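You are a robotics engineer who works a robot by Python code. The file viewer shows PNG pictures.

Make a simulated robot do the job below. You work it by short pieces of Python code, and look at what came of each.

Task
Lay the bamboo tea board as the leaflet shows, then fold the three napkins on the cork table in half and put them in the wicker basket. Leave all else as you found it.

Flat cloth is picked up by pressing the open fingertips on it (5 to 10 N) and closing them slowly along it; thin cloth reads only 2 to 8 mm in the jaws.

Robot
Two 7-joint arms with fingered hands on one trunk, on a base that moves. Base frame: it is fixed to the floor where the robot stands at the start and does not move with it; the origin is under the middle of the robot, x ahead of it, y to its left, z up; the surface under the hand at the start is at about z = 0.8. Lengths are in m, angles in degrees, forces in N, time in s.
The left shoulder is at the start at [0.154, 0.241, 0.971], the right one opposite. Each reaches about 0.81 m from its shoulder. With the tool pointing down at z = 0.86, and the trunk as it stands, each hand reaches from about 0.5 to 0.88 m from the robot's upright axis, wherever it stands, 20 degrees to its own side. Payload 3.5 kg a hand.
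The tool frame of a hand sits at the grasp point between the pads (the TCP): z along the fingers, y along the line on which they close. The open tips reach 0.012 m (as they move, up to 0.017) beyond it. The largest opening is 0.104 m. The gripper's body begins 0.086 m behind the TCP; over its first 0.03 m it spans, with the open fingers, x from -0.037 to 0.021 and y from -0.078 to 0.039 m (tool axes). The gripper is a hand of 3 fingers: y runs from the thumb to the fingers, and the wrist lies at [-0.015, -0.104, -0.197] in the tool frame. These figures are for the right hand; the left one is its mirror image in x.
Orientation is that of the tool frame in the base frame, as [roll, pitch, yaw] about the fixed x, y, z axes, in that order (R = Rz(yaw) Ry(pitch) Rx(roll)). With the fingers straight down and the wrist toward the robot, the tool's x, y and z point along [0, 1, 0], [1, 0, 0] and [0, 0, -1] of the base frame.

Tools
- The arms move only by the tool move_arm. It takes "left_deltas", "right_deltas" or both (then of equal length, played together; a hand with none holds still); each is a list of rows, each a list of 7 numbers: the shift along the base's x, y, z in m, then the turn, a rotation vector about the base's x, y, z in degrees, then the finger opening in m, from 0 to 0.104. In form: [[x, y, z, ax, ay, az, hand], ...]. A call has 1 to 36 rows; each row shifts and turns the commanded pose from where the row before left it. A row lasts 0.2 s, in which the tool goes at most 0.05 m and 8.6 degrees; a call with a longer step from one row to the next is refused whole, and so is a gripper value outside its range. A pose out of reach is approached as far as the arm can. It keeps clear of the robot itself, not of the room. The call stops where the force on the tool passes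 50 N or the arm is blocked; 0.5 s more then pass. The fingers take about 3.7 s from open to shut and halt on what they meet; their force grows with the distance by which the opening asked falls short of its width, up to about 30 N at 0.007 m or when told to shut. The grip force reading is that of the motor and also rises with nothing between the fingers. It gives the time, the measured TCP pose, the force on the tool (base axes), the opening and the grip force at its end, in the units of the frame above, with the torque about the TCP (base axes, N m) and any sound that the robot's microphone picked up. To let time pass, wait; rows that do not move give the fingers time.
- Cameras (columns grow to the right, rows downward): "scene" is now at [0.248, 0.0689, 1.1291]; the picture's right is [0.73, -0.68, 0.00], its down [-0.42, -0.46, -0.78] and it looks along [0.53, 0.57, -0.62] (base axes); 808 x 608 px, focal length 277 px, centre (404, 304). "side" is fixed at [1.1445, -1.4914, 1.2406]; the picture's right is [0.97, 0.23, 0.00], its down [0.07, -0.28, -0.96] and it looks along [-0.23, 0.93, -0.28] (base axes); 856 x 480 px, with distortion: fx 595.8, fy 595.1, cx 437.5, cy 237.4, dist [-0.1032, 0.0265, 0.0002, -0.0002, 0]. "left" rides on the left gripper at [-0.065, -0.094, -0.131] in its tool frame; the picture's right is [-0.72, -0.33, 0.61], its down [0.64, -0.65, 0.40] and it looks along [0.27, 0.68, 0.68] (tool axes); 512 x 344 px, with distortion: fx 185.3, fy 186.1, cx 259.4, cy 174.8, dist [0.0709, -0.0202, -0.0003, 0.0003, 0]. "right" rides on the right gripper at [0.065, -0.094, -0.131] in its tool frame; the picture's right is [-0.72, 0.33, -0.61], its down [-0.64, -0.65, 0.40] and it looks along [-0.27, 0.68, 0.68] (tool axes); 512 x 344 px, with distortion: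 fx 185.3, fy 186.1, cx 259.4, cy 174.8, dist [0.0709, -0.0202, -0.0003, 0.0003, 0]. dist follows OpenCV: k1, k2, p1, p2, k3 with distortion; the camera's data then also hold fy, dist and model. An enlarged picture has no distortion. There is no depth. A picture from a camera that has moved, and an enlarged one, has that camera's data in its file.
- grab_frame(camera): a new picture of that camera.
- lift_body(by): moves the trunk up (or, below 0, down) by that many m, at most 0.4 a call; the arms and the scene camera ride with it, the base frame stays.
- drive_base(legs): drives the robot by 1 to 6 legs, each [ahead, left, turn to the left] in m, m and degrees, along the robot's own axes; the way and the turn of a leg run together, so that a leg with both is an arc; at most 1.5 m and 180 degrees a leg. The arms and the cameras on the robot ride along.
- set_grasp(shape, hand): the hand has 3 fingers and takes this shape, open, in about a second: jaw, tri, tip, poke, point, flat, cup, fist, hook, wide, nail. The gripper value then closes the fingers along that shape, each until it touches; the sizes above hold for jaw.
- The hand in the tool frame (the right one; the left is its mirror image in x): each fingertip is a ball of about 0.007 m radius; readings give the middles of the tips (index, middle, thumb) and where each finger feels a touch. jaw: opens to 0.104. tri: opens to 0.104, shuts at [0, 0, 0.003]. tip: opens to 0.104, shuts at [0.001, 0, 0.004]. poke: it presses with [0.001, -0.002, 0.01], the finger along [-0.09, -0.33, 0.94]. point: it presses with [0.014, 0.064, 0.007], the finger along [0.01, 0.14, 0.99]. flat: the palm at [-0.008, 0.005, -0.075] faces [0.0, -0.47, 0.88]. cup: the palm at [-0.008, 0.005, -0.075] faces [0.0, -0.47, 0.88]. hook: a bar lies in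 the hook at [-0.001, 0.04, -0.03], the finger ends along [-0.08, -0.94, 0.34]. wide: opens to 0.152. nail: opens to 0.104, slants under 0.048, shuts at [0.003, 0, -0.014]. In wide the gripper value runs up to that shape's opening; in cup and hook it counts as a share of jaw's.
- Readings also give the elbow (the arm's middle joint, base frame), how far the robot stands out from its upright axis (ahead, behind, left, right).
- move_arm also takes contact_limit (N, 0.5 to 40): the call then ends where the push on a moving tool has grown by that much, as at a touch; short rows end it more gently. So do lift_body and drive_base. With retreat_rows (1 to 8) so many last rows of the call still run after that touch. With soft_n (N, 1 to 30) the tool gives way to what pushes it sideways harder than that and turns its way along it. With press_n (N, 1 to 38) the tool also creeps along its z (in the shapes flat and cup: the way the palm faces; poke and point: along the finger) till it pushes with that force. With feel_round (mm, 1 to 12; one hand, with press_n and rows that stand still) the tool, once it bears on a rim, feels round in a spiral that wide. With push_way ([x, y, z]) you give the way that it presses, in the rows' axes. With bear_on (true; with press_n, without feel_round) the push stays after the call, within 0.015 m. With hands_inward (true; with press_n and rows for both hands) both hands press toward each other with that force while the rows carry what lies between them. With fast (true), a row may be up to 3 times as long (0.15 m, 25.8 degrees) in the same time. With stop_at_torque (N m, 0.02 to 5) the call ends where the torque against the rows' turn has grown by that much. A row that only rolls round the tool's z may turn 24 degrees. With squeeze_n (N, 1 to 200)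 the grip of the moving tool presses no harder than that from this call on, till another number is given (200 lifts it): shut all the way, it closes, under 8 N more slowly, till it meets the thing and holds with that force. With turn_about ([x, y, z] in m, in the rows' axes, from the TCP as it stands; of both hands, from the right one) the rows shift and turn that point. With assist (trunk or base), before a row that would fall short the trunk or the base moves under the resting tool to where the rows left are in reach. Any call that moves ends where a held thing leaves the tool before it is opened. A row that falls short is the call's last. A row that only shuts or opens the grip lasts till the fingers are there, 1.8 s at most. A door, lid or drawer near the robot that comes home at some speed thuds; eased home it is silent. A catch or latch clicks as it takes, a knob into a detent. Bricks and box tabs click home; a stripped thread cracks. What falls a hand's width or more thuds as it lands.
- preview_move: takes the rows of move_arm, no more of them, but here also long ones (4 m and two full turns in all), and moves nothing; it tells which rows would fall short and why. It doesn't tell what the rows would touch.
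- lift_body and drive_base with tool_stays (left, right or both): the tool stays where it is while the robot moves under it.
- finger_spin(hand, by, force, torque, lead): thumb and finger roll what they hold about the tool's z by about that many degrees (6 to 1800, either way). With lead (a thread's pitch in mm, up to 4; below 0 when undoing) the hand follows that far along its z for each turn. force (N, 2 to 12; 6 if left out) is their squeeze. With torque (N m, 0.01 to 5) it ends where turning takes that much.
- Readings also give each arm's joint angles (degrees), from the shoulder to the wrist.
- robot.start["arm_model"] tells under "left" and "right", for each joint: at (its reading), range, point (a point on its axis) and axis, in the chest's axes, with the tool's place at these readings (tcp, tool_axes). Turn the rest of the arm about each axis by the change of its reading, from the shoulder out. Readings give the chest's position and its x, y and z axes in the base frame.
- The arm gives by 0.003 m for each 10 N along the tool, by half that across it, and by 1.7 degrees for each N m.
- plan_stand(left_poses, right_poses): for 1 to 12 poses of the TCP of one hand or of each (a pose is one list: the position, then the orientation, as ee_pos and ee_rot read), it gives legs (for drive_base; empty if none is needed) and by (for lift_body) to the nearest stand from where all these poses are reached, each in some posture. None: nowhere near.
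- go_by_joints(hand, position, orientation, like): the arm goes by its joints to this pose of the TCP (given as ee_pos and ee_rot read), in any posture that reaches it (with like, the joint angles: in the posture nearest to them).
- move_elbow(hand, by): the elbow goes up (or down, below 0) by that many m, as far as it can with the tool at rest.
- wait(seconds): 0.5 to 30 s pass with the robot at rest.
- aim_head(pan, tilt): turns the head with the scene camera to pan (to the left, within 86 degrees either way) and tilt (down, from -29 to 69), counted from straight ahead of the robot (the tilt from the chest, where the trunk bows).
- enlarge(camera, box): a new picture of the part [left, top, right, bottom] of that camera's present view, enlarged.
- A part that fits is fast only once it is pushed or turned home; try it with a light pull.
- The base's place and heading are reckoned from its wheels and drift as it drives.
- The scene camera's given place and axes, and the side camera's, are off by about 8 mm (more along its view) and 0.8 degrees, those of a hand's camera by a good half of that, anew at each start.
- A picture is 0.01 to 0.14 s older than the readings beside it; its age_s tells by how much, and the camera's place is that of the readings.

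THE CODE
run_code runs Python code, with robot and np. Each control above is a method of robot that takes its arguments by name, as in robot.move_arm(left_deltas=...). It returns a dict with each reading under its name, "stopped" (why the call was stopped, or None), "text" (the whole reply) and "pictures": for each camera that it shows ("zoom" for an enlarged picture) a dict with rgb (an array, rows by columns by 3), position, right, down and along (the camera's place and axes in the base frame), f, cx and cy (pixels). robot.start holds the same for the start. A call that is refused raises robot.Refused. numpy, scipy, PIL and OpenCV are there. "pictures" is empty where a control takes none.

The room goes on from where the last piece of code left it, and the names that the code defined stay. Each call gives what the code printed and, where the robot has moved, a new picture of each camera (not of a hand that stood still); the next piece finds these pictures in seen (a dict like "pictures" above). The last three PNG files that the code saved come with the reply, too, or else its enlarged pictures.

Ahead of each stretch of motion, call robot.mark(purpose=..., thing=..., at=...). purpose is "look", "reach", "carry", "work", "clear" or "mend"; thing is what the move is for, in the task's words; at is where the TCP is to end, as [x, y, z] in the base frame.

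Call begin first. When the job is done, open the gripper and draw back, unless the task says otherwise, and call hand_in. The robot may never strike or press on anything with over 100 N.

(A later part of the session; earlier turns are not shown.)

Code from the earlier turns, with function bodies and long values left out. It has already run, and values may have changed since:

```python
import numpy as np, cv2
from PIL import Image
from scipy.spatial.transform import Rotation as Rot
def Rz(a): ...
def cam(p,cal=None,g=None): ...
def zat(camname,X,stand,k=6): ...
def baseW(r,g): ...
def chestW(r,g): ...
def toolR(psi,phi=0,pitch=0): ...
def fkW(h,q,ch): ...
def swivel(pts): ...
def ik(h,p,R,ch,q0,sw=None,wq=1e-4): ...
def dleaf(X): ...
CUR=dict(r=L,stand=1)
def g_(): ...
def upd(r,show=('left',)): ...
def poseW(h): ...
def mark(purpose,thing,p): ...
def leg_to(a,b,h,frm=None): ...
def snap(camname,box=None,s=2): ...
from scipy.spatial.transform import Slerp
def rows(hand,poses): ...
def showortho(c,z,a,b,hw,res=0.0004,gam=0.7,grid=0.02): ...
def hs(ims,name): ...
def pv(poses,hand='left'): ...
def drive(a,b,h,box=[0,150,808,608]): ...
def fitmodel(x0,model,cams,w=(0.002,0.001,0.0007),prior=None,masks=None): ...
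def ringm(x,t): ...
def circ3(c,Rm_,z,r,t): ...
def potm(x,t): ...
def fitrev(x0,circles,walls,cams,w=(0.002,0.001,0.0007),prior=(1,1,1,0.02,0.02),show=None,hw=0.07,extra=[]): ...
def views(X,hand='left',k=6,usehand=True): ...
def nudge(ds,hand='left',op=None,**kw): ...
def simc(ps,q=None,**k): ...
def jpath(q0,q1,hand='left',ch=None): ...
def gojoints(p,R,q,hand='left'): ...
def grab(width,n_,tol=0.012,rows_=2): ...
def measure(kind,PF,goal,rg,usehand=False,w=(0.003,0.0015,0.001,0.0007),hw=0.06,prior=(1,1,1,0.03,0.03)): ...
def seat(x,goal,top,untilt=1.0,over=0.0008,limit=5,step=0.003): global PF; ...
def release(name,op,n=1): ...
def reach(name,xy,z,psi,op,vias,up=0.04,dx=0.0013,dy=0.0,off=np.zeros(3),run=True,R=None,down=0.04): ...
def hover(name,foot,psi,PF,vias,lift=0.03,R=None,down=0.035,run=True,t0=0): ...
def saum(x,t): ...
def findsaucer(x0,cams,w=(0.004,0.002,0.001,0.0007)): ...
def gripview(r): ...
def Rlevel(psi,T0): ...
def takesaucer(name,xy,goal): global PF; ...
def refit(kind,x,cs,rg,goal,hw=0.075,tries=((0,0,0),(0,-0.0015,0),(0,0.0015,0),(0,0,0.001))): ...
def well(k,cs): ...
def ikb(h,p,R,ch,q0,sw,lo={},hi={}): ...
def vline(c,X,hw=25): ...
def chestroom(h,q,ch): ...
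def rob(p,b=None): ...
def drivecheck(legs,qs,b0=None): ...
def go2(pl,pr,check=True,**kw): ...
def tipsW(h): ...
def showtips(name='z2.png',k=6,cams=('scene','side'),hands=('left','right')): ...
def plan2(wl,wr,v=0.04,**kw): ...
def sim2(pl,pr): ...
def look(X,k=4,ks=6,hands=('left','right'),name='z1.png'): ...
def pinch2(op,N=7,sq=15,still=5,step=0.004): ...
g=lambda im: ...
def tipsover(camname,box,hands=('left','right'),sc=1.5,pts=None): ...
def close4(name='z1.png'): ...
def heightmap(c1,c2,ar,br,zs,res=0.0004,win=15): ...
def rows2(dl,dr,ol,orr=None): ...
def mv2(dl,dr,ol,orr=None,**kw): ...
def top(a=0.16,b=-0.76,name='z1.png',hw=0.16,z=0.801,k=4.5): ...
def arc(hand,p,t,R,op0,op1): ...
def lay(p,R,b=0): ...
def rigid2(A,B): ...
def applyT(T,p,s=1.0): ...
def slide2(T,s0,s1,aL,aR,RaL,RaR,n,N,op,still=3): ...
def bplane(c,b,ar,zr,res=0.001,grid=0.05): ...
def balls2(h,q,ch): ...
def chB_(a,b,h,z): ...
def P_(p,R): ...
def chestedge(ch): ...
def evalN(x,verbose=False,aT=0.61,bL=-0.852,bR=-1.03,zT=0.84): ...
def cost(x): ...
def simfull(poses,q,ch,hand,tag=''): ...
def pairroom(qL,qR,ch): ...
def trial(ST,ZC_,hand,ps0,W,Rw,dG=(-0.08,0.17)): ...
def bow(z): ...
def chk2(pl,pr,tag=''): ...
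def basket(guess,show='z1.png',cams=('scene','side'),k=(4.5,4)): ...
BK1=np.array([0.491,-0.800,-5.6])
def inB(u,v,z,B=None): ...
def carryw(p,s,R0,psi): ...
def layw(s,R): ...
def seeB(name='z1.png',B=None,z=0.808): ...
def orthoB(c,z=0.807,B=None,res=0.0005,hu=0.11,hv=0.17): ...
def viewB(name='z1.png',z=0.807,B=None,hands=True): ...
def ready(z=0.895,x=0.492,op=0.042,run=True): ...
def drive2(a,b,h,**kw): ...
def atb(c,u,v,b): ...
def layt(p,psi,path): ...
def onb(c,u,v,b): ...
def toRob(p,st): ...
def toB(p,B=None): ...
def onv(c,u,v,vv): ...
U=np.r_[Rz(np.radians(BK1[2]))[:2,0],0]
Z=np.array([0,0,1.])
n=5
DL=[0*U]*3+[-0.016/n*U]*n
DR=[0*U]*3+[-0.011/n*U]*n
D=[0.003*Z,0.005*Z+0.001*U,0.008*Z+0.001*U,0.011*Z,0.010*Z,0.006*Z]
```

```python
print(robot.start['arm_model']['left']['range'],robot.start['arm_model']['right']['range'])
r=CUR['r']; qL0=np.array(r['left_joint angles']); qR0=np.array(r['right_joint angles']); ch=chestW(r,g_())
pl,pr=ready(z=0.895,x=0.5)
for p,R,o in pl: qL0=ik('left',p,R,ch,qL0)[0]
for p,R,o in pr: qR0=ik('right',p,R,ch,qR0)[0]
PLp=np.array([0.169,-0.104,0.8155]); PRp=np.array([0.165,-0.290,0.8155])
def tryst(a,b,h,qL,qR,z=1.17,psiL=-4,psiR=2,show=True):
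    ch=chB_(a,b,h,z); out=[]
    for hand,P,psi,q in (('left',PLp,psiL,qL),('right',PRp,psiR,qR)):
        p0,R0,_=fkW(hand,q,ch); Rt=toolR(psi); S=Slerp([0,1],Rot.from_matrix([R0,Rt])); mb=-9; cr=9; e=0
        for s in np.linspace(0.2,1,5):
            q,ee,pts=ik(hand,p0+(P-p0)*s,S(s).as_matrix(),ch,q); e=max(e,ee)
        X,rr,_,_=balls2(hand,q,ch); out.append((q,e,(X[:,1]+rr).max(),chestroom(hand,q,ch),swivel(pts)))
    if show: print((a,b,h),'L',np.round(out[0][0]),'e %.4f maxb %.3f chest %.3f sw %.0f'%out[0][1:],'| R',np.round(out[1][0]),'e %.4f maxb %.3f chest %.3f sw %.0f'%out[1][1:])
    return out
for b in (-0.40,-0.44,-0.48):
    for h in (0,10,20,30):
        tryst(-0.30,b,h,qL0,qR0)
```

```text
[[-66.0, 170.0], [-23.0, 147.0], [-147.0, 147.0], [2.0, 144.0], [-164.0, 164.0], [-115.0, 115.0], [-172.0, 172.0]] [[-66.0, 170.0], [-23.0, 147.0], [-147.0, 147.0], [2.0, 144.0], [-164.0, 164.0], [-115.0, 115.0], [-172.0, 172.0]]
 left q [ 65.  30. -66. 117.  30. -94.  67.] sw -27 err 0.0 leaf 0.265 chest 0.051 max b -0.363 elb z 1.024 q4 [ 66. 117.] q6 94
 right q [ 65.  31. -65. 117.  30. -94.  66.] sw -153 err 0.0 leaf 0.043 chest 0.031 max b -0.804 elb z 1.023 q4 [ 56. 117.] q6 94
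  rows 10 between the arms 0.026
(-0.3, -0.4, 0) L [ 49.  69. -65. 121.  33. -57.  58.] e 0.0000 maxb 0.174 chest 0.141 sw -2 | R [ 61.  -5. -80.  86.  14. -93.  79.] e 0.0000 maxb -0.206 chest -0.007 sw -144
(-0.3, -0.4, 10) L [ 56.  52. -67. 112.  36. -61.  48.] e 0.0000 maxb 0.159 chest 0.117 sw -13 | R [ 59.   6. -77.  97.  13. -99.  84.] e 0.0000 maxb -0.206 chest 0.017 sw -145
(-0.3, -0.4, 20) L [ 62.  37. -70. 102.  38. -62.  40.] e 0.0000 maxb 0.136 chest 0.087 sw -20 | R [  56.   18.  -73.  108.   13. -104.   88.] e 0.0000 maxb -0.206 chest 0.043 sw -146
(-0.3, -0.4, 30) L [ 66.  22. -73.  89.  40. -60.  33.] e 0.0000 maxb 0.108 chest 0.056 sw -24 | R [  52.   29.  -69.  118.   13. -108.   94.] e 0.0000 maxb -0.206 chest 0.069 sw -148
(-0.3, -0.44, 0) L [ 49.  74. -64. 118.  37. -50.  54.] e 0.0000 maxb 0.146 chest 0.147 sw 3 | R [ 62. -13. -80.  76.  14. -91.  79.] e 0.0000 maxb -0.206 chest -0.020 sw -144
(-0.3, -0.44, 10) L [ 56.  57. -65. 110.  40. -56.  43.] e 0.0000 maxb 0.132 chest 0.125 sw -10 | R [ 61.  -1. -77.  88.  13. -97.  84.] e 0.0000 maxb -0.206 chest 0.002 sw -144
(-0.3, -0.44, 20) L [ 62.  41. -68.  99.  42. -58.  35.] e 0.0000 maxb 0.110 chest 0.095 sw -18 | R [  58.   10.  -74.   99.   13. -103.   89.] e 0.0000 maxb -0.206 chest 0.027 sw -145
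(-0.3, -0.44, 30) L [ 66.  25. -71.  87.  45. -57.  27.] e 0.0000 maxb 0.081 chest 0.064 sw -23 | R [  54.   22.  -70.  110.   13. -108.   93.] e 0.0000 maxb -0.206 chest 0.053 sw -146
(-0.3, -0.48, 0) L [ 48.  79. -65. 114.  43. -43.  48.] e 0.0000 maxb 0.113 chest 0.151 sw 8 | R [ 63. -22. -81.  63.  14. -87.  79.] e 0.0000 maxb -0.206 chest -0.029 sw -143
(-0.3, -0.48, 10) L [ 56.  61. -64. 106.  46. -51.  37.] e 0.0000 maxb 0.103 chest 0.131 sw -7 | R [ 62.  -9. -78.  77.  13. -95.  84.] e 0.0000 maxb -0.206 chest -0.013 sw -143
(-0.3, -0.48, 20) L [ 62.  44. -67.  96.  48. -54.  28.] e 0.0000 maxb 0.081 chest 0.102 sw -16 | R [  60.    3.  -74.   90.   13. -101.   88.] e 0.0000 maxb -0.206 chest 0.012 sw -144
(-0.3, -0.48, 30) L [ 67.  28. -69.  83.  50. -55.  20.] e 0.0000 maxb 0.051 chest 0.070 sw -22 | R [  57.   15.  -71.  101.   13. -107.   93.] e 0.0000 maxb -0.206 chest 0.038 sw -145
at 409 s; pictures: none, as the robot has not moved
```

```python
for a in (-0.34,-0.38):
    for b in (-0.42,-0.46):
        for h in (18,24,30):
            tryst(a,b,h,qL0,qR0)
```

```text
(-0.34, -0.42, 18) L [ 64.  36. -68.  92.  42. -58.  34.] e 0.0000 maxb 0.109 chest 0.085 sw -20 | R [ 60.  12. -72.  95.  15. -97.  84.] e 0.0000 maxb -0.206 chest 0.033 sw -147
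(-0.34, -0.42, 24) L [ 66.  26. -70.  84.  43. -58.  29.] e 0.0000 maxb 0.092 chest 0.066 sw -23 | R [  58.   20.  -70.  102.   15. -100.   87.] e 0.0000 maxb -0.206 chest 0.049 sw -148
(-0.34, -0.42, 30) L [ 68.  17. -71.  76.  45. -56.  24.] e 0.0000 maxb 0.071 chest 0.046 sw -25 | R [  55.   28.  -68.  109.   16. -103.   90.] e 0.0000 maxb -0.206 chest 0.066 sw -149
(-0.34, -0.46, 18) L [ 64.  39. -67.  89.  47. -55.  28.] e 0.0000 maxb 0.082 chest 0.092 sw -18 | R [ 62.   5. -73.  86.  15. -96.  84.] e 0.0000 maxb -0.206 chest 0.017 sw -146
(-0.34, -0.46, 24) L [ 67.  29. -68.  81.  48. -55.  23.] e 0.0000 maxb 0.064 chest 0.072 sw -21 | R [ 60.  13. -71.  93.  15. -99.  87.] e 0.0000 maxb -0.206 chest 0.034 sw -146
(-0.34, -0.46, 30) L [ 69.  19. -69.  72.  50. -54.  17.] e 0.0000 maxb 0.042 chest 0.052 sw -24 | R [  58.   20.  -68.  100.   15. -102.   90.] e 0.0000 maxb -0.206 chest 0.050 sw -148
(-0.38, -0.42, 18) L [ 66.  29. -68.  80.  45. -56.  29.] e 0.0000 maxb 0.086 chest 0.072 sw -22 | R [ 62.  12. -71.  88.  17. -91.  80.] e 0.0000 maxb -0.206 chest 0.034 sw -148
(-0.38, -0.42, 24) L [ 69.  19. -69.  71.  46. -55.  23.] e 0.0000 maxb 0.065 chest 0.052 sw -25 | R [ 60.  20. -68.  95.  17. -95.  83.] e 0.0000 maxb -0.206 chest 0.051 sw -149
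(-0.38, -0.42, 30) L [ 71.   8. -70.  60.  49. -53.  17.] e 0.0000 maxb 0.039 chest 0.030 sw -27 | R [ 57.  29. -66. 102.  18. -97.  86.] e 0.0000 maxb -0.206 chest 0.069 sw -151
(-0.38, -0.46, 18) L [ 67.  32. -66.  77.  50. -54.  22.] e 0.0000 maxb 0.058 chest 0.078 sw -21 | R [ 64.   5. -71.  78.  16. -90.  80.] e 0.0000 maxb -0.206 chest 0.018 sw -147
(-0.38, -0.46, 24) L [ 69.  22. -67.  68.  51. -53.  16.] e 0.0000 maxb 0.037 chest 0.057 sw -24 | R [ 62.  13. -69.  86.  16. -93.  83.] e 0.0000 maxb -0.206 chest 0.036 sw -148
(-0.38, -0.46, 30) L [ 72.  10. -68.  56.  53. -51.   9.] e 0.0000 maxb 0.009 chest 0.035 sw -27 | R [ 60.  21. -67.  94.  17. -96.  86.] e 0.0000 maxb -0.206 chest 0.054 sw -149
at 409 s; pictures: none, as the robot has not moved
```

```python
SP=(-0.38,-0.455,24)
PLp=np.array([0.1735,-0.104,0.8155]); PRp=np.array([0.170,-0.290,0.8155])
b=baseW(CUR['r'],g_()); W={}
for h,P,psi in (('left',PLp,-4),('right',PRp,2)):
    p,R=poseW(h); loc=toRob(P,SP); t=rob([loc[0]-0.005,loc[1],0.905]); Rt=toolR(psi-SP[2]+b[2],0,5); print(h,np.round(loc,3),np.round(t,3))
    Rh=Slerp([0,1],Rot.from_matrix([R,Rt]))(0.25).as_matrix()
    W[h]=[(p+(t-p)*0.25*np.array([1,1,0])+[0,0,0.035],Rh),(t,Rt)]
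pl,pr=plan2(W['left'],W['right'],v=0.03,blend=0.02,op=0.042); chk2(pl,pr)
r=CUR['r']; ch=chestW(r,g_()); qL=simfull(pl,r['left_joint angles'],ch,'left'); qR=simfull(pr,r['right_joint angles'],ch,'right')
lg=leg_to(*SP); print(lg); drivecheck([lg],{'left':qL,'right':qR})
for s in np.linspace(0,1,9):
    # true arc
    x=np.array(b,float)
    for i in range(int(s*40)):
        x[:2]+=(Rz(np.radians(x[2]+lg[2]/80))@[lg[0]/40,lg[1]/40,0])[:2]; x[2]+=lg[2]/40
    c2=chB_(*x,1.17); XL,rl,pL_,_=balls2('left',qL,c2); XR,rr,pR_,_=balls2('right',qR,c2)
    print(np.round(x,3),'L',np.round(pL_,3),'R',np.round(pR_,3),'maxb',round((XL[:,1]+rl).max(),3),'leaf',round((dleaf(XR)-rr).min(),3))
print(robot.preview_move(left_deltas=rows('left',pl),right_deltas=rows('right',pr))['text'][:100])
```

```text
left [0.648 0.096 0.816] [ 0.427 -0.735  0.905]
right [ 0.57  -0.073  0.816] [ 0.331 -0.894  0.905]
 left q [ 79.  27. -71.  80.  54. -56.  26.] sw -18 err 0.0 leaf 0.298 chest 0.051 max b -0.381 elb z 1.029 q4 [64. 80.] q6 56
 right q [  66.   14.  -62.   98.   14. -106.   78.] sw -144 err 0.0 leaf 0.045 chest 0.03 max b -0.766 elb z 1.013 q4 [56. 98.] q6 106
  rows 9 between the arms 0.02
 left q [ 79.  27. -71.  80.  54. -56.  26.] sw -18 err 0.0 leaf 0.298 chest 0.051 max b -0.381 elb z 1.029 q4 [64. 80.] q6 56
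 right q [  66.   14.  -62.   98.   14. -106.   78.] sw -144 err 0.0 leaf 0.045 chest 0.03 max b -0.766 elb z 1.013 q4 [56. 98.] q6 106
[-0.1068, 0.3353, 29.71]
end [-0.38  -0.455 23.996] leaf room 0.137 axis amax -0.225 arms max b 0.058 max a 0.486
[-0.223 -0.766 -5.714] L [ 0.428 -0.739  0.905] R [ 0.333 -0.898  0.905] maxb -0.385 leaf 0.093
[-0.234 -0.723 -2.   ] L [ 0.414 -0.654  0.905] R [ 0.33  -0.819  0.905] maxb -0.318 leaf 0.089
[-0.247 -0.681  1.714] L [ 0.395 -0.57   0.905] R [ 0.321 -0.741  0.905] maxb -0.254 leaf 0.109
[-0.263 -0.64   5.427] L [ 0.371 -0.488  0.905] R [ 0.308 -0.663  0.905] maxb -0.193 leaf 0.149
[-0.281 -0.6    9.141] L [ 0.341 -0.407  0.905] R [ 0.29  -0.586  0.905] maxb -0.134 leaf 0.201
[-0.302 -0.561 12.855] L [ 0.306 -0.329  0.905] R [ 0.267 -0.51   0.905] maxb -0.078 leaf 0.259
[-0.326 -0.524 16.569] L [ 0.266 -0.253  0.905] R [ 0.239 -0.437  0.905] maxb -0.025 leaf 0.32
[-0.352 -0.489 20.282] L [ 0.222 -0.179  0.905] R [ 0.206 -0.365  0.905] maxb 0.025 leaf 0.382
[-0.38  -0.455 23.996] L [ 0.172 -0.109  0.905] R [ 0.169 -0.295  0.905] maxb 0.07 leaf 0.444
every row is in reach
left fingertips at the last pose, as now bent (base frame): [[0.863, -0.141, 0
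at 409 s; pictures: scene, side
```

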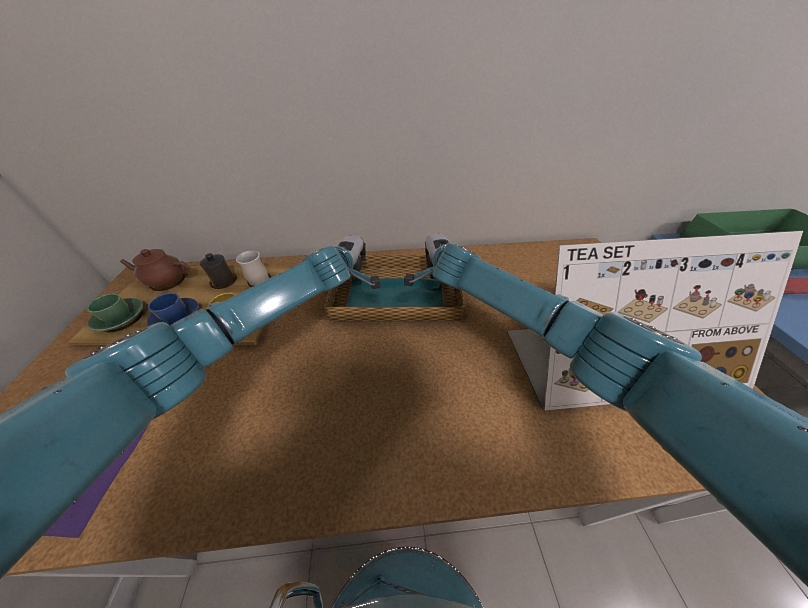

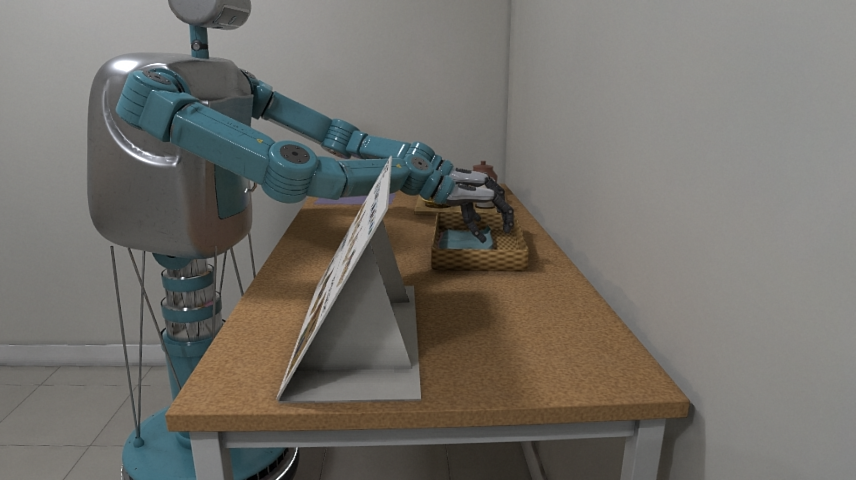

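```python
SP=(-0.383,-0.465,24)
b=baseW(CUR['r'],g_()); W={}
for h,P,psi in (('left',PLp,-4),('right',PRp,2)):
    p,R=poseW(h); loc=toRob(P,SP); t=rob([loc[0]-0.005,loc[1],0.905]); Rt=toolR(psi-SP[2]+b[2],0,5)
    Rh=Slerp([0,1],Rot.from_matrix([R,Rt]))(0.25).as_matrix()
    W[h]=[(p+(t-p)*0.25*np.array([1,1,0])+[0,0,0.035],Rh),(t,Rt)]
pl,pr=plan2(W['left'],W['right'],v=0.03,blend=0.02,op=0.042); chk2(pl,pr)
mark('reach','purple napkin',(PLp+PRp)/2)
go2(pl,pr)
cs=look(inB(0,0,0.83),k=5,ks=6,hands=None,name='z2.png')
r=CUR['r']; drivecheck([leg_to(*SP)],{'left':np.array(r['left_joint angles']),'right':np.array(r['right_joint angles'])})
```

```text
left q [ 79.  27. -71.  78.  55. -55.  23.] sw -18 err 0.0 leaf 0.301 chest 0.051 max b -0.38 elb z 1.029 q4 [64. 78.] q6 55
 right q [  66.   12.  -62.   95.   14. -105.   78.] sw -144 err 0.0 leaf 0.045 chest 0.029 max b -0.759 elb z 1.015 q4 [56. 95.] q6 105
  rows 9 between the arms 0.02
t=410.9 stopped=None base=[-0.223 -0.766 -5.714] chestz=1.1699
 left: p=[ 0.4346 -0.7279  0.9047] psi=-33.6 z=[ 0.071 -0.051 -0.996] F=[-0.2  0.  -0.3] M=[-0.02, -0.04, 0.01] open=0.0423 grip=0.0
   q=[79.8, 27.6, -73.0, 78.2, 56.0, -54.5, 24.2] elb=[ 0.154 -0.441  1.082] sw=-16 tips=[[-0.0055, 0.029, 0.003], [0.0106, 0.0284, 0.0037], [-0.0007, -0.0299, 0.0036]]
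 right: p=[ 0.3395 -0.8874  0.9047] psi=-28.0 z=[ 0.081 -0.041 -0.996] F=[0.2 0.4 0. ] M=[-0.04, 0.03, -0.03] open=0.0417 grip=0.1
   q=[66.6, 12.3, -63.1, 94.6, 14.1, -104.8, 78.3] elb=[ 0.083 -1.073  1.017] sw=-145 tips=[[0.0067, 0.0285, 0.0039], [-0.0109, 0.0279, 0.0045], [0.0001, -0.0292, 0.0035]]
  left joints allow a turn about the tool's z of: [60.0, -100.0] | right joints allow a turn about the tool's z of: [20.0, -160.0]
end [-0.383 -0.465 23.996] leaf room 0.137 axis amax -0.225 arms max b 0.049 max a 0.493
at 411 s; pictures: scene, right, left, side, z2.png
```

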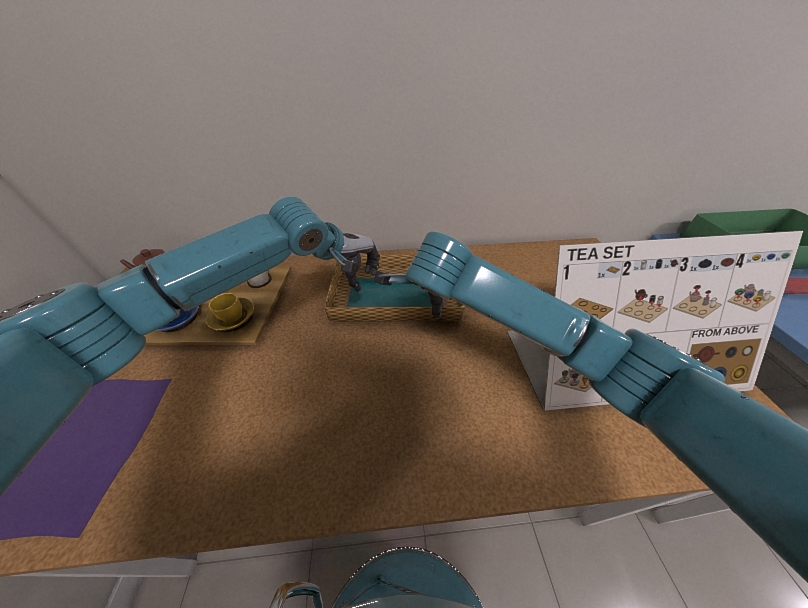

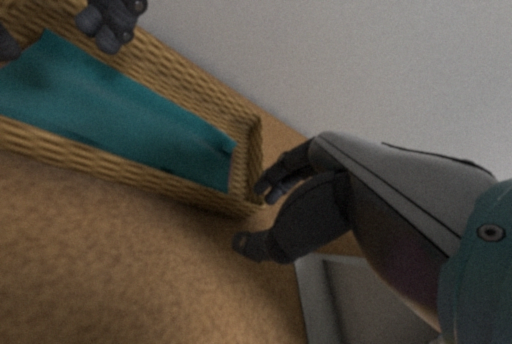

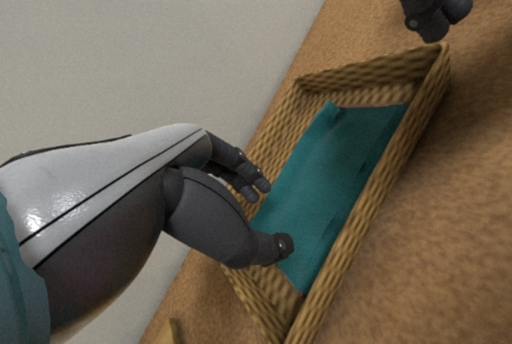

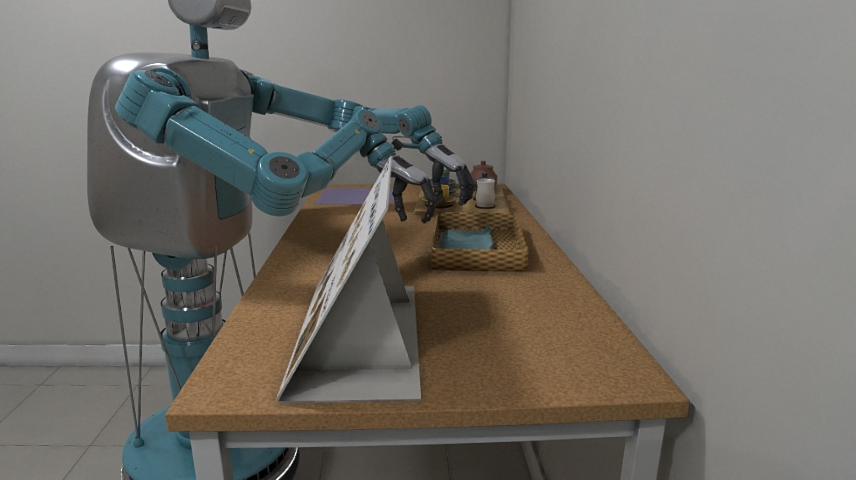

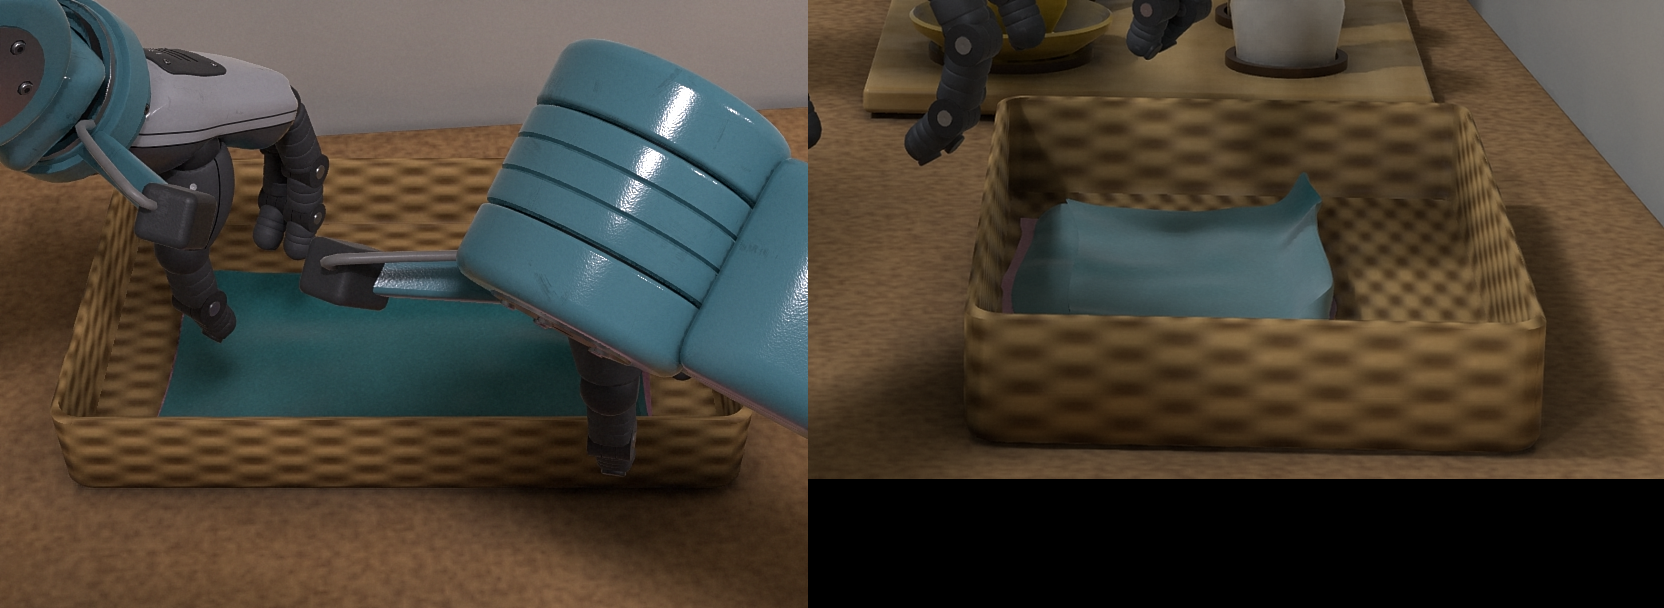

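```python
mark('reach','purple napkin',(PLp+PRp)/2)
drive2(*SP)
c=top(0.16,-0.2,'z1.png',hw=0.16,k=3.6)
cS=cam(zat('side',np.array([0.16,-0.2,0.8]),-1,6)); Image.fromarray(showortho(cS,0.801,0.16,-0.2,0.16)).save('z2.png')
```

```text
[-0.1114, 0.3258, 29.71] None
localize n 48 inl 39 med 0.43 span [0.625 0.95 ] base [-0.3842 -0.4623 24.0626] change [-0.0004  0.004   0.6764]
t=413.2 stopped=None base=[-0.384 -0.462 24.063] chestz=1.1699
 left: p=[ 0.1712 -0.1054  0.9046] psi=-3.7 z=[ 0.087 -0.009 -0.996] F=[-0.8 -0.4 -0.4] M=[0.06, -0.12, 0.07] open=0.0423 grip=0.0
   q=[79.8, 27.6, -73.0, 78.2, 56.0, -54.5, 24.2] elb=[-0.216  0.004  1.082] sw=-16 tips=[[-0.0055, 0.029, 0.003], [0.0106, 0.0284, 0.0037], [-0.0007, -0.0299, 0.0036]]
 right: p=[ 0.1681 -0.2908  0.9045] psi=1.8 z=[ 0.091  0.005 -0.996] F=[-0.6  0.1 -0.1] M=[0.0, -0.08, -0.02] open=0.0417 grip=0.2
   q=[66.6, 12.3, -63.1, 94.6, 14.1, -104.7, 78.3] elb=[ 0.038 -0.579  1.017] sw=-145 tips=[[0.0067, 0.0285, 0.0039], [-0.0109, 0.0279, 0.0045], [0.0001, -0.0292, 0.0035]]
at 413 s; pictures: scene, right, left, side, z0.png, z1.png, z2.png
```

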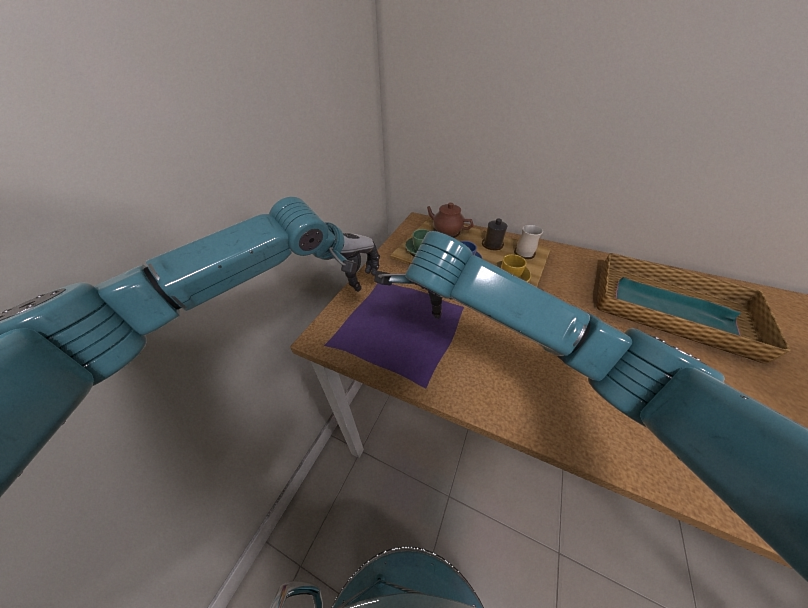

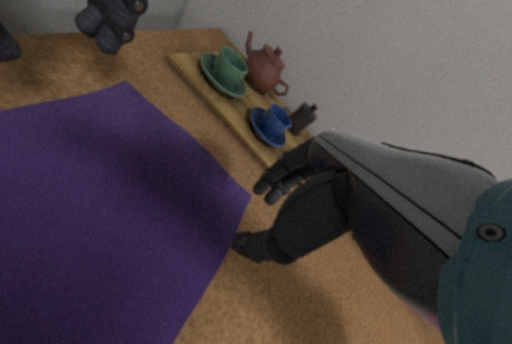

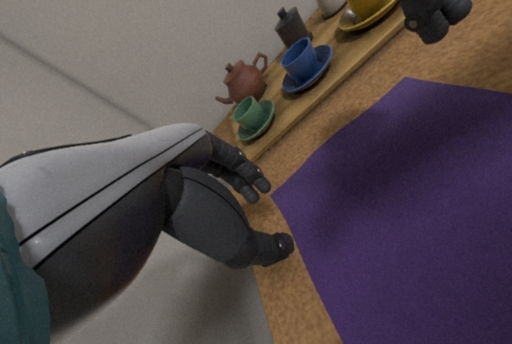

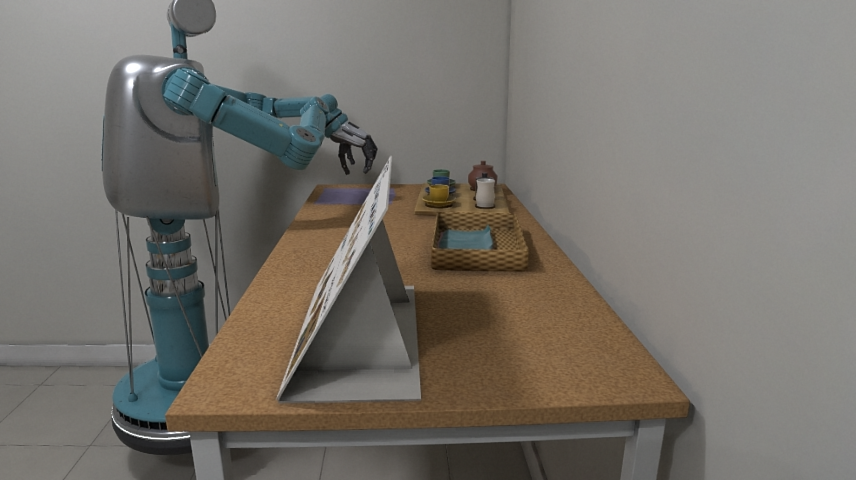

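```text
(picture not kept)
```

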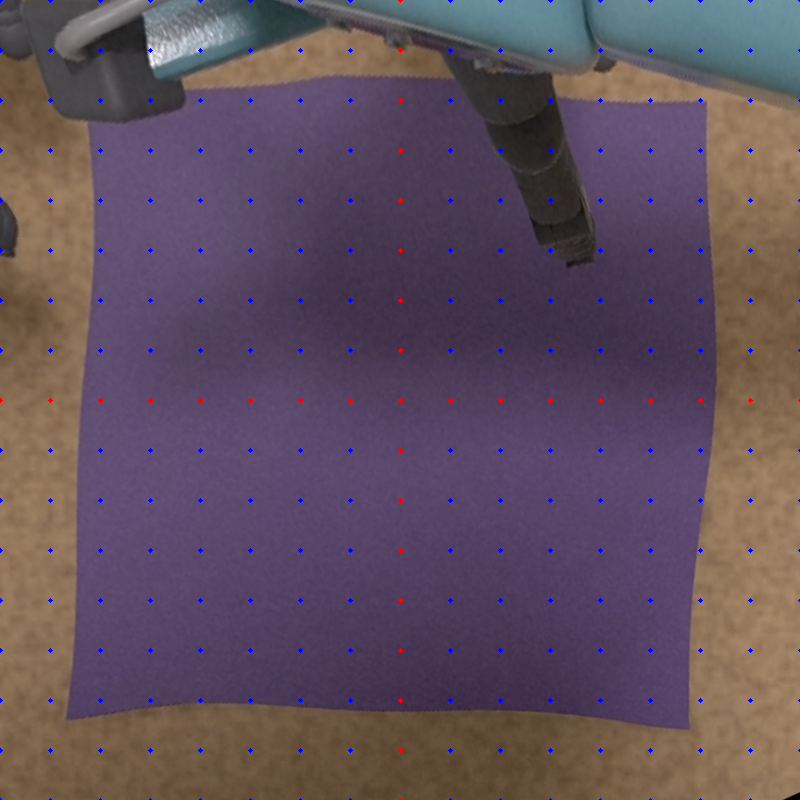

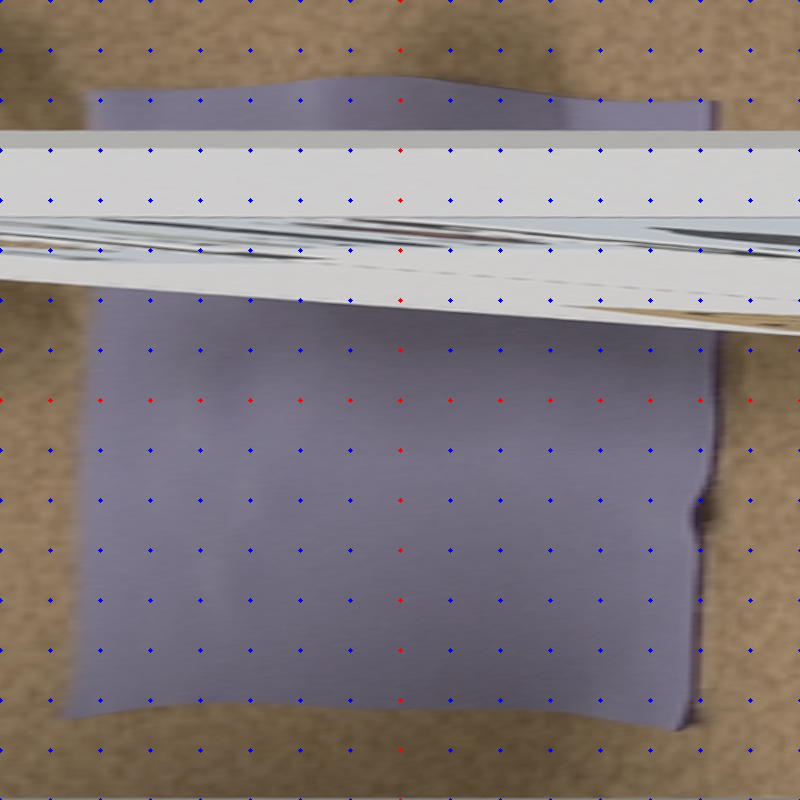

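```python
PLp=np.array([0.1735,-0.103,0.8155]); PRp=np.array([0.1695,-0.295,0.8155])
RLp=toolR(-4); RRp=toolR(2)
pl,pr=plan2([(PLp+[0,0,0.02],RLp),(PLp,RLp)],[(PRp+[0,0,0.02],RRp),(PRp,RRp)],v=[0.025,0.01],blend=0.008,op=0.042); chk2(pl,pr)
mark('reach','purple napkin',(PLp+PRp)/2)
go2(pl,pr)
mark('work','purple napkin',(PLp+PRp)/2+[0,0,0.03])
D=[[0,0,0]]*7
mv2(D,D,[0.042]*4+[0.0]*3,press_n=8,squeeze_n=12)
upd(robot.wait(seconds=0.5),())
close4('z3.png')
D=[[0,0,0.003],[0,0,0.004],[0,0,0.006],[0,0,0.008],[0,0,0.009],[0,0,0.008]]
mv2(D,D,0.0)
cs=look(np.array([0.16,-0.2,0.82]),k=3.6)
```

```text
left q [ 75.  21. -76.  64.  57. -48.  17.] sw -16 err 0.0 leaf 0.878 chest 0.057 max b 0.062 elb z 1.052 q4 [64. 76.] q6 54
 right q [ 60.  13. -65.  86.  14. -93.  79.] sw -144 err 0.0 leaf 0.44 chest 0.034 max b -0.208 elb z 0.987 q4 [86. 94.] q6 103
  rows 6 between the arms 0.023
t=415.5 stopped=None base=[-0.385 -0.462 24.163] chestz=1.1699
 left: p=[ 0.1727 -0.1021  0.8158] psi=-4.0 z=[ 0.002 -0.    -1.   ] F=[ 0.5 -0.2 -0.1] M=[0.0, 0.07, 0.01] open=0.0423 grip=0.1
   q=[74.0, 21.1, -74.7, 63.9, 56.6, -48.8, 16.8] elb=[-0.203 -0.025  1.05 ] sw=-17 tips=[[-0.0055, 0.029, 0.003], [0.0106, 0.0284, 0.0037], [-0.0007, -0.0299, 0.0036]]
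 right: p=[ 0.1694 -0.2946  0.8158] psi=2.1 z=[ 0.004 -0.002 -1.   ] F=[-0.2  0.1  0. ] M=[-0.01, -0.02, 0.01] open=0.0417 grip=0.1
   q=[59.3, 12.4, -63.9, 85.9, 12.6, -93.4, 78.3] elb=[ 0.017 -0.588  0.984] sw=-143 tips=[[0.0067, 0.0285, 0.0039], [-0.0109, 0.0279, 0.0045], [0.0001, -0.0292, 0.0035]]
  left joints allow a turn about the tool's z of: [40.0, -80.0] | right joints allow a turn about the tool's z of: [70.0, -130.0]
t=418.6 stopped=stopped in row 5 (left hand): the held thing left the tool; the commanded pose is now the measured one base=[-0.387 -0.462 24.063] chestz=1.1699
 left: p=[ 0.1745 -0.1029  0.812 ] psi=-4.1 z=[ 0.01  -0.001 -1.   ] F=[1.2 0.  2.5] M=[0.02, -0.11, -0.01] open=0.0087 grip=0.0
   q=[73.5, 20.6, -74.5, 63.1, 56.2, -47.8, 16.4] elb=[-0.202 -0.027  1.047] sw=-17 tips=[[-0.0059, 0.0164, 0.0041], [0.0111, 0.0058, 0.0045], [-0.0005, -0.0122, 0.0029]]
 right: p=[ 0.1708 -0.2942  0.812 ] psi=2.0 z=[ 0.012  0.004 -1.   ] F=[-0.5  0.2  0.7] M=[-0.02, -0.03, -0.01] open=0.0098 grip=11.9
   q=[58.9, 12.4, -64.0, 85.3, 11.8, -92.5, 78.6] elb=[ 0.016 -0.588  0.982] sw=-143 tips=[[0.0059, 0.0031, 0.0021], [-0.0107, 0.0069, 0.002], [0.0016, -0.0103, 0.0016]]
  left joints allow a turn about the tool's z of: [40.0, -80.0] | right joints allow a turn about the tool's z of: [70.0, -130.0] | stopped in row 5 (left hand): the held thing left the tool; the commanded pose is now the measured one
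['left_mean force: [-0.78, -0.15, 6.19]', 'right_mean force: [0.07, 0.26, 6.82]']
t=419.2 stopped=None base=[-0.387 -0.462 24.063] chestz=1.1699
  left_touch: [-, -, [-0.0045, -0.0097, 0.0114]]
t=422.3 stopped=None base=[-0.387 -0.462 24.063] chestz=1.1699
 left: p=[ 0.1741 -0.1023  0.848 ] psi=-4.1 z=[ 0.005 -0.    -1.   ] F=[ 0.   0.  -0.6] M=[-0.01, -0.05, -0.01] open=0.0 grip=3.6
   q=[76.2, 22.3, -73.1, 67.4, 57.0, -52.7, 17.7] elb=[-0.202 -0.018  1.062] sw=-18 tips=[[-0.0059, 0.0143, 0.0037], [0.0109, 0.0, 0.0017], [-0.0007, 0.0024, 0.0015]]
 right: p=[ 0.1708 -0.2936  0.85  ] psi=2.1 z=[ 0.012  0.004 -1.   ] F=[-0.2 -0.2 -0.2] M=[0.05, -0.03, 0.01] open=0.0 grip=11.7
   q=[61.4, 12.4, -61.7, 89.0, 13.7, -97.8, 76.7] elb=[ 0.024 -0.585  0.994] sw=-142 tips=[[0.0073, 0.0006, 0.0028], [-0.0102, 0.0018, 0.0016], [0.0004, -0.0089, 0.0019]]
  left joints allow a turn about the tool's z of: [40.0, -90.0] | right joints allow a turn about the tool's z of: [70.0, -140.0]
[]
at 422 s; pictures: scene, right, left, side, z3.png, z1.png, z2.png
```

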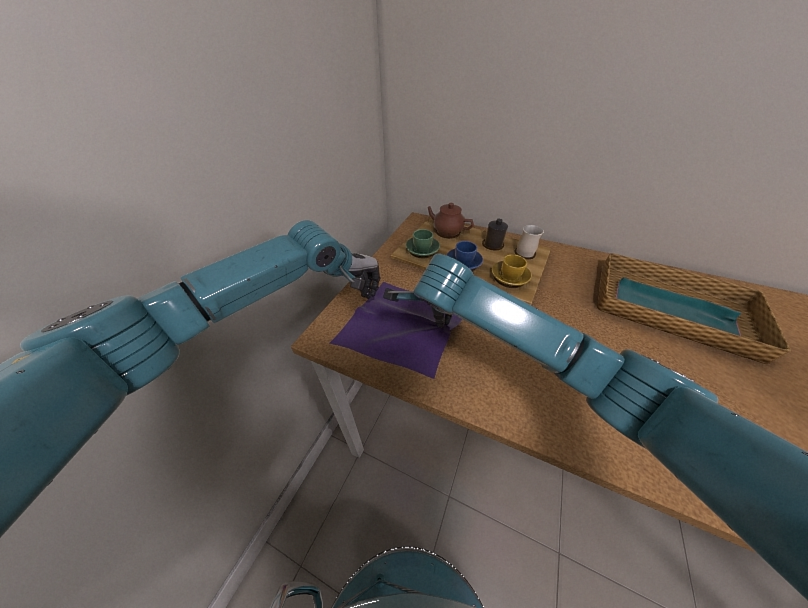

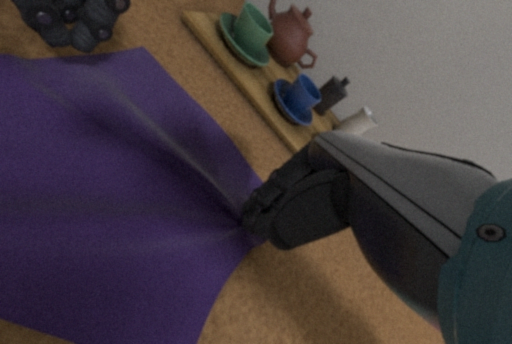

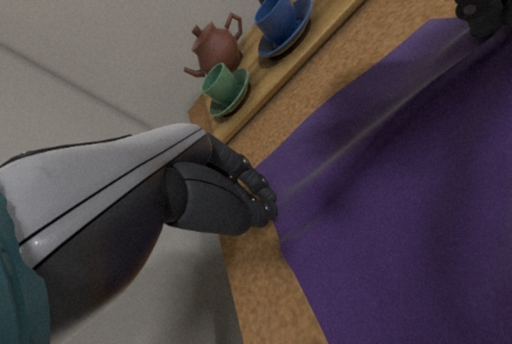

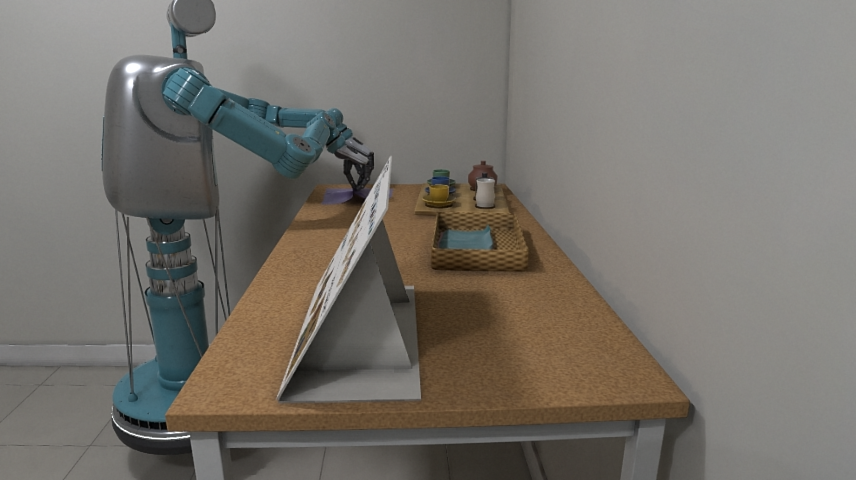

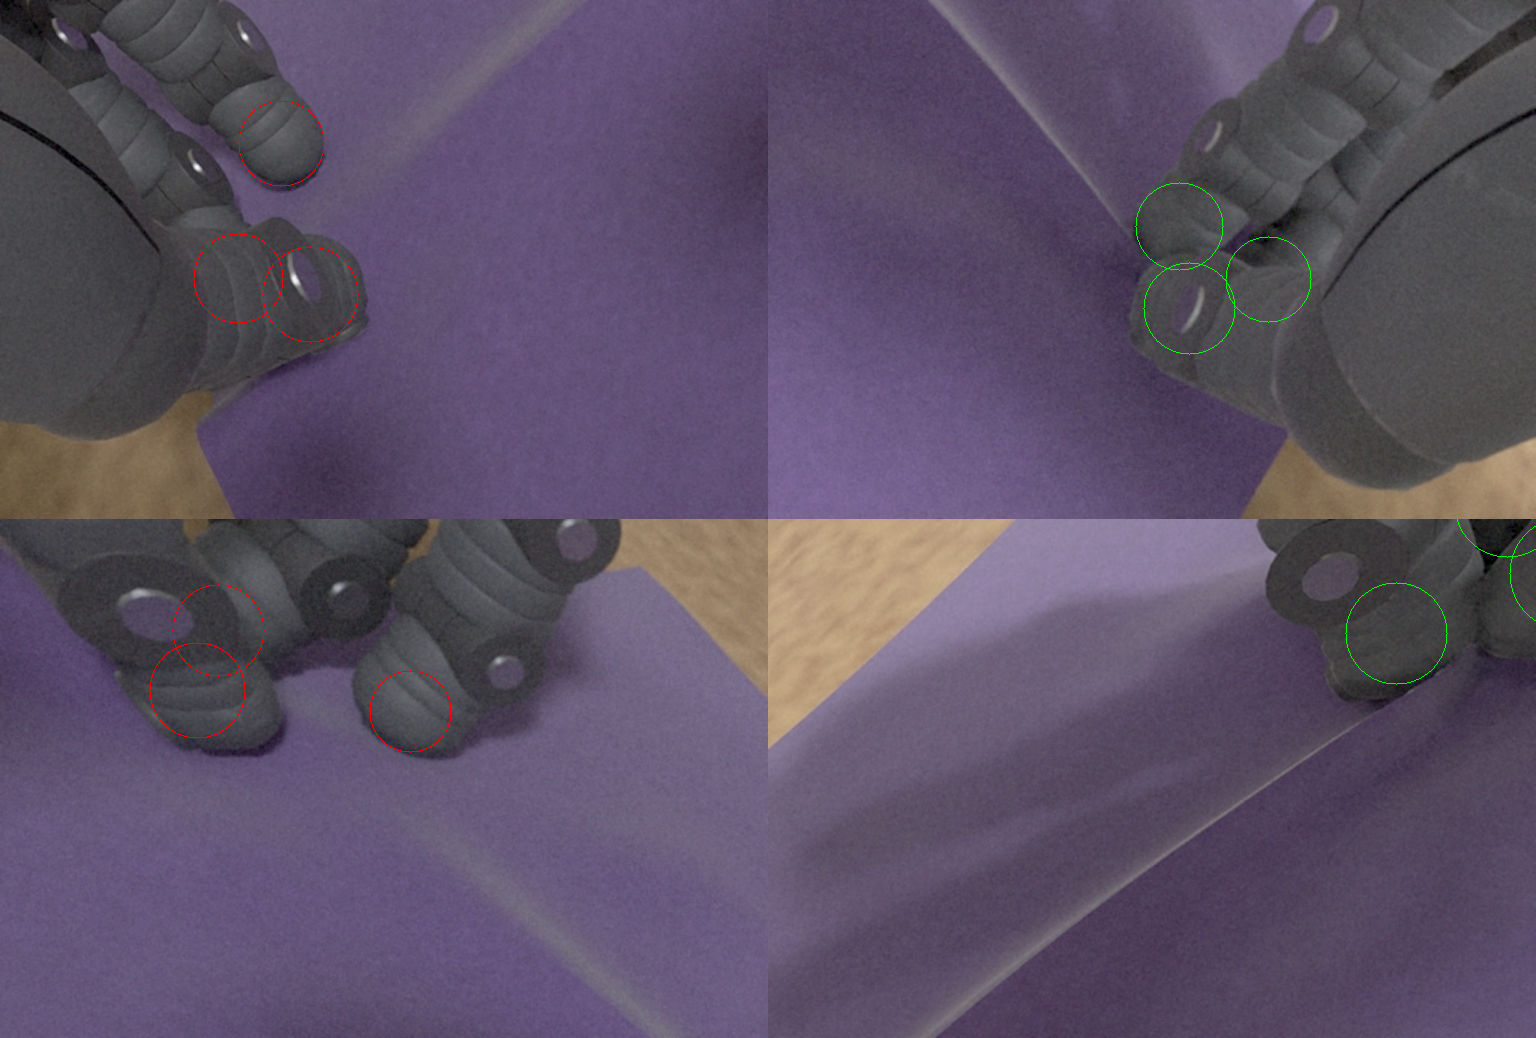

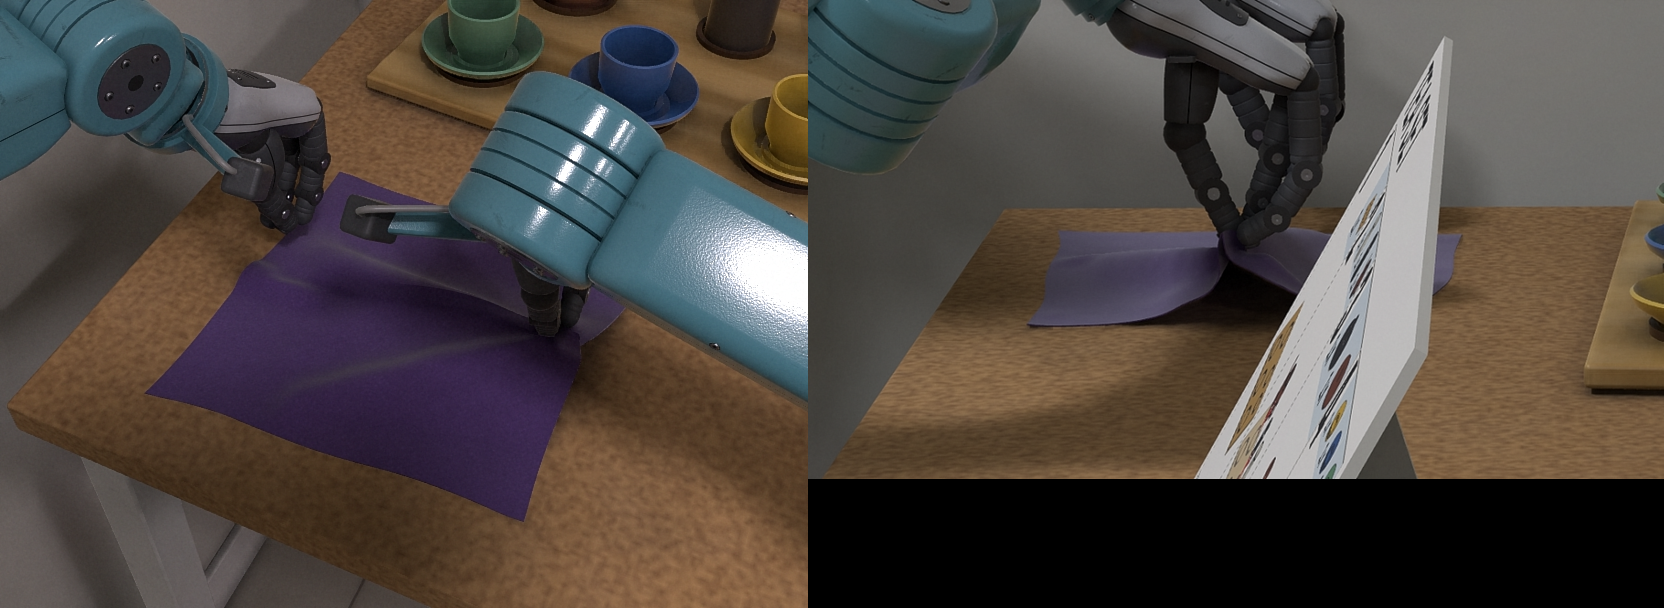

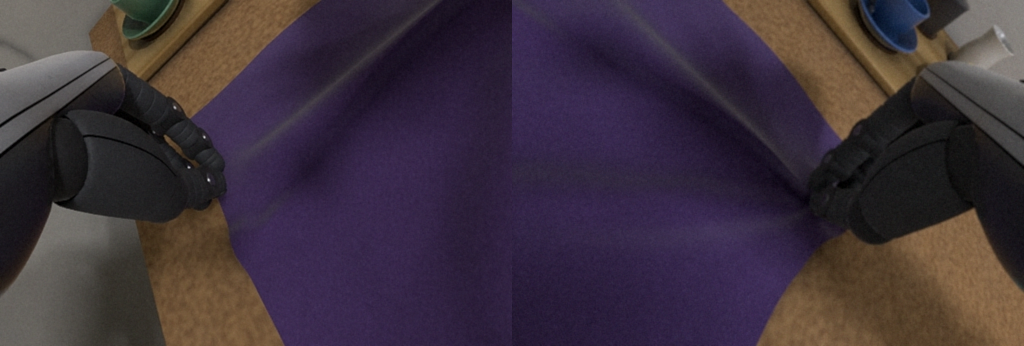

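```python
c=top(0.16,-0.17,'z1.png',hw=0.16,k=3.6)
cl=cam(snap('left',[200,0,512,344],2)); cr=cam(snap('right',[0,0,312,344],2))
hs([showortho(cl,0.802,0.16,-0.17,0.16),showortho(cr,0.802,0.16,-0.17,0.16)],'z2.png')
cS=cam(zat('side',np.array([0.16,-0.15,0.81]),-1,10)); Image.fromarray(g(cS['rgb'])).save('z3.png')
```

```text
at 422 s; pictures: z1.png, z2.png, z3.png
```

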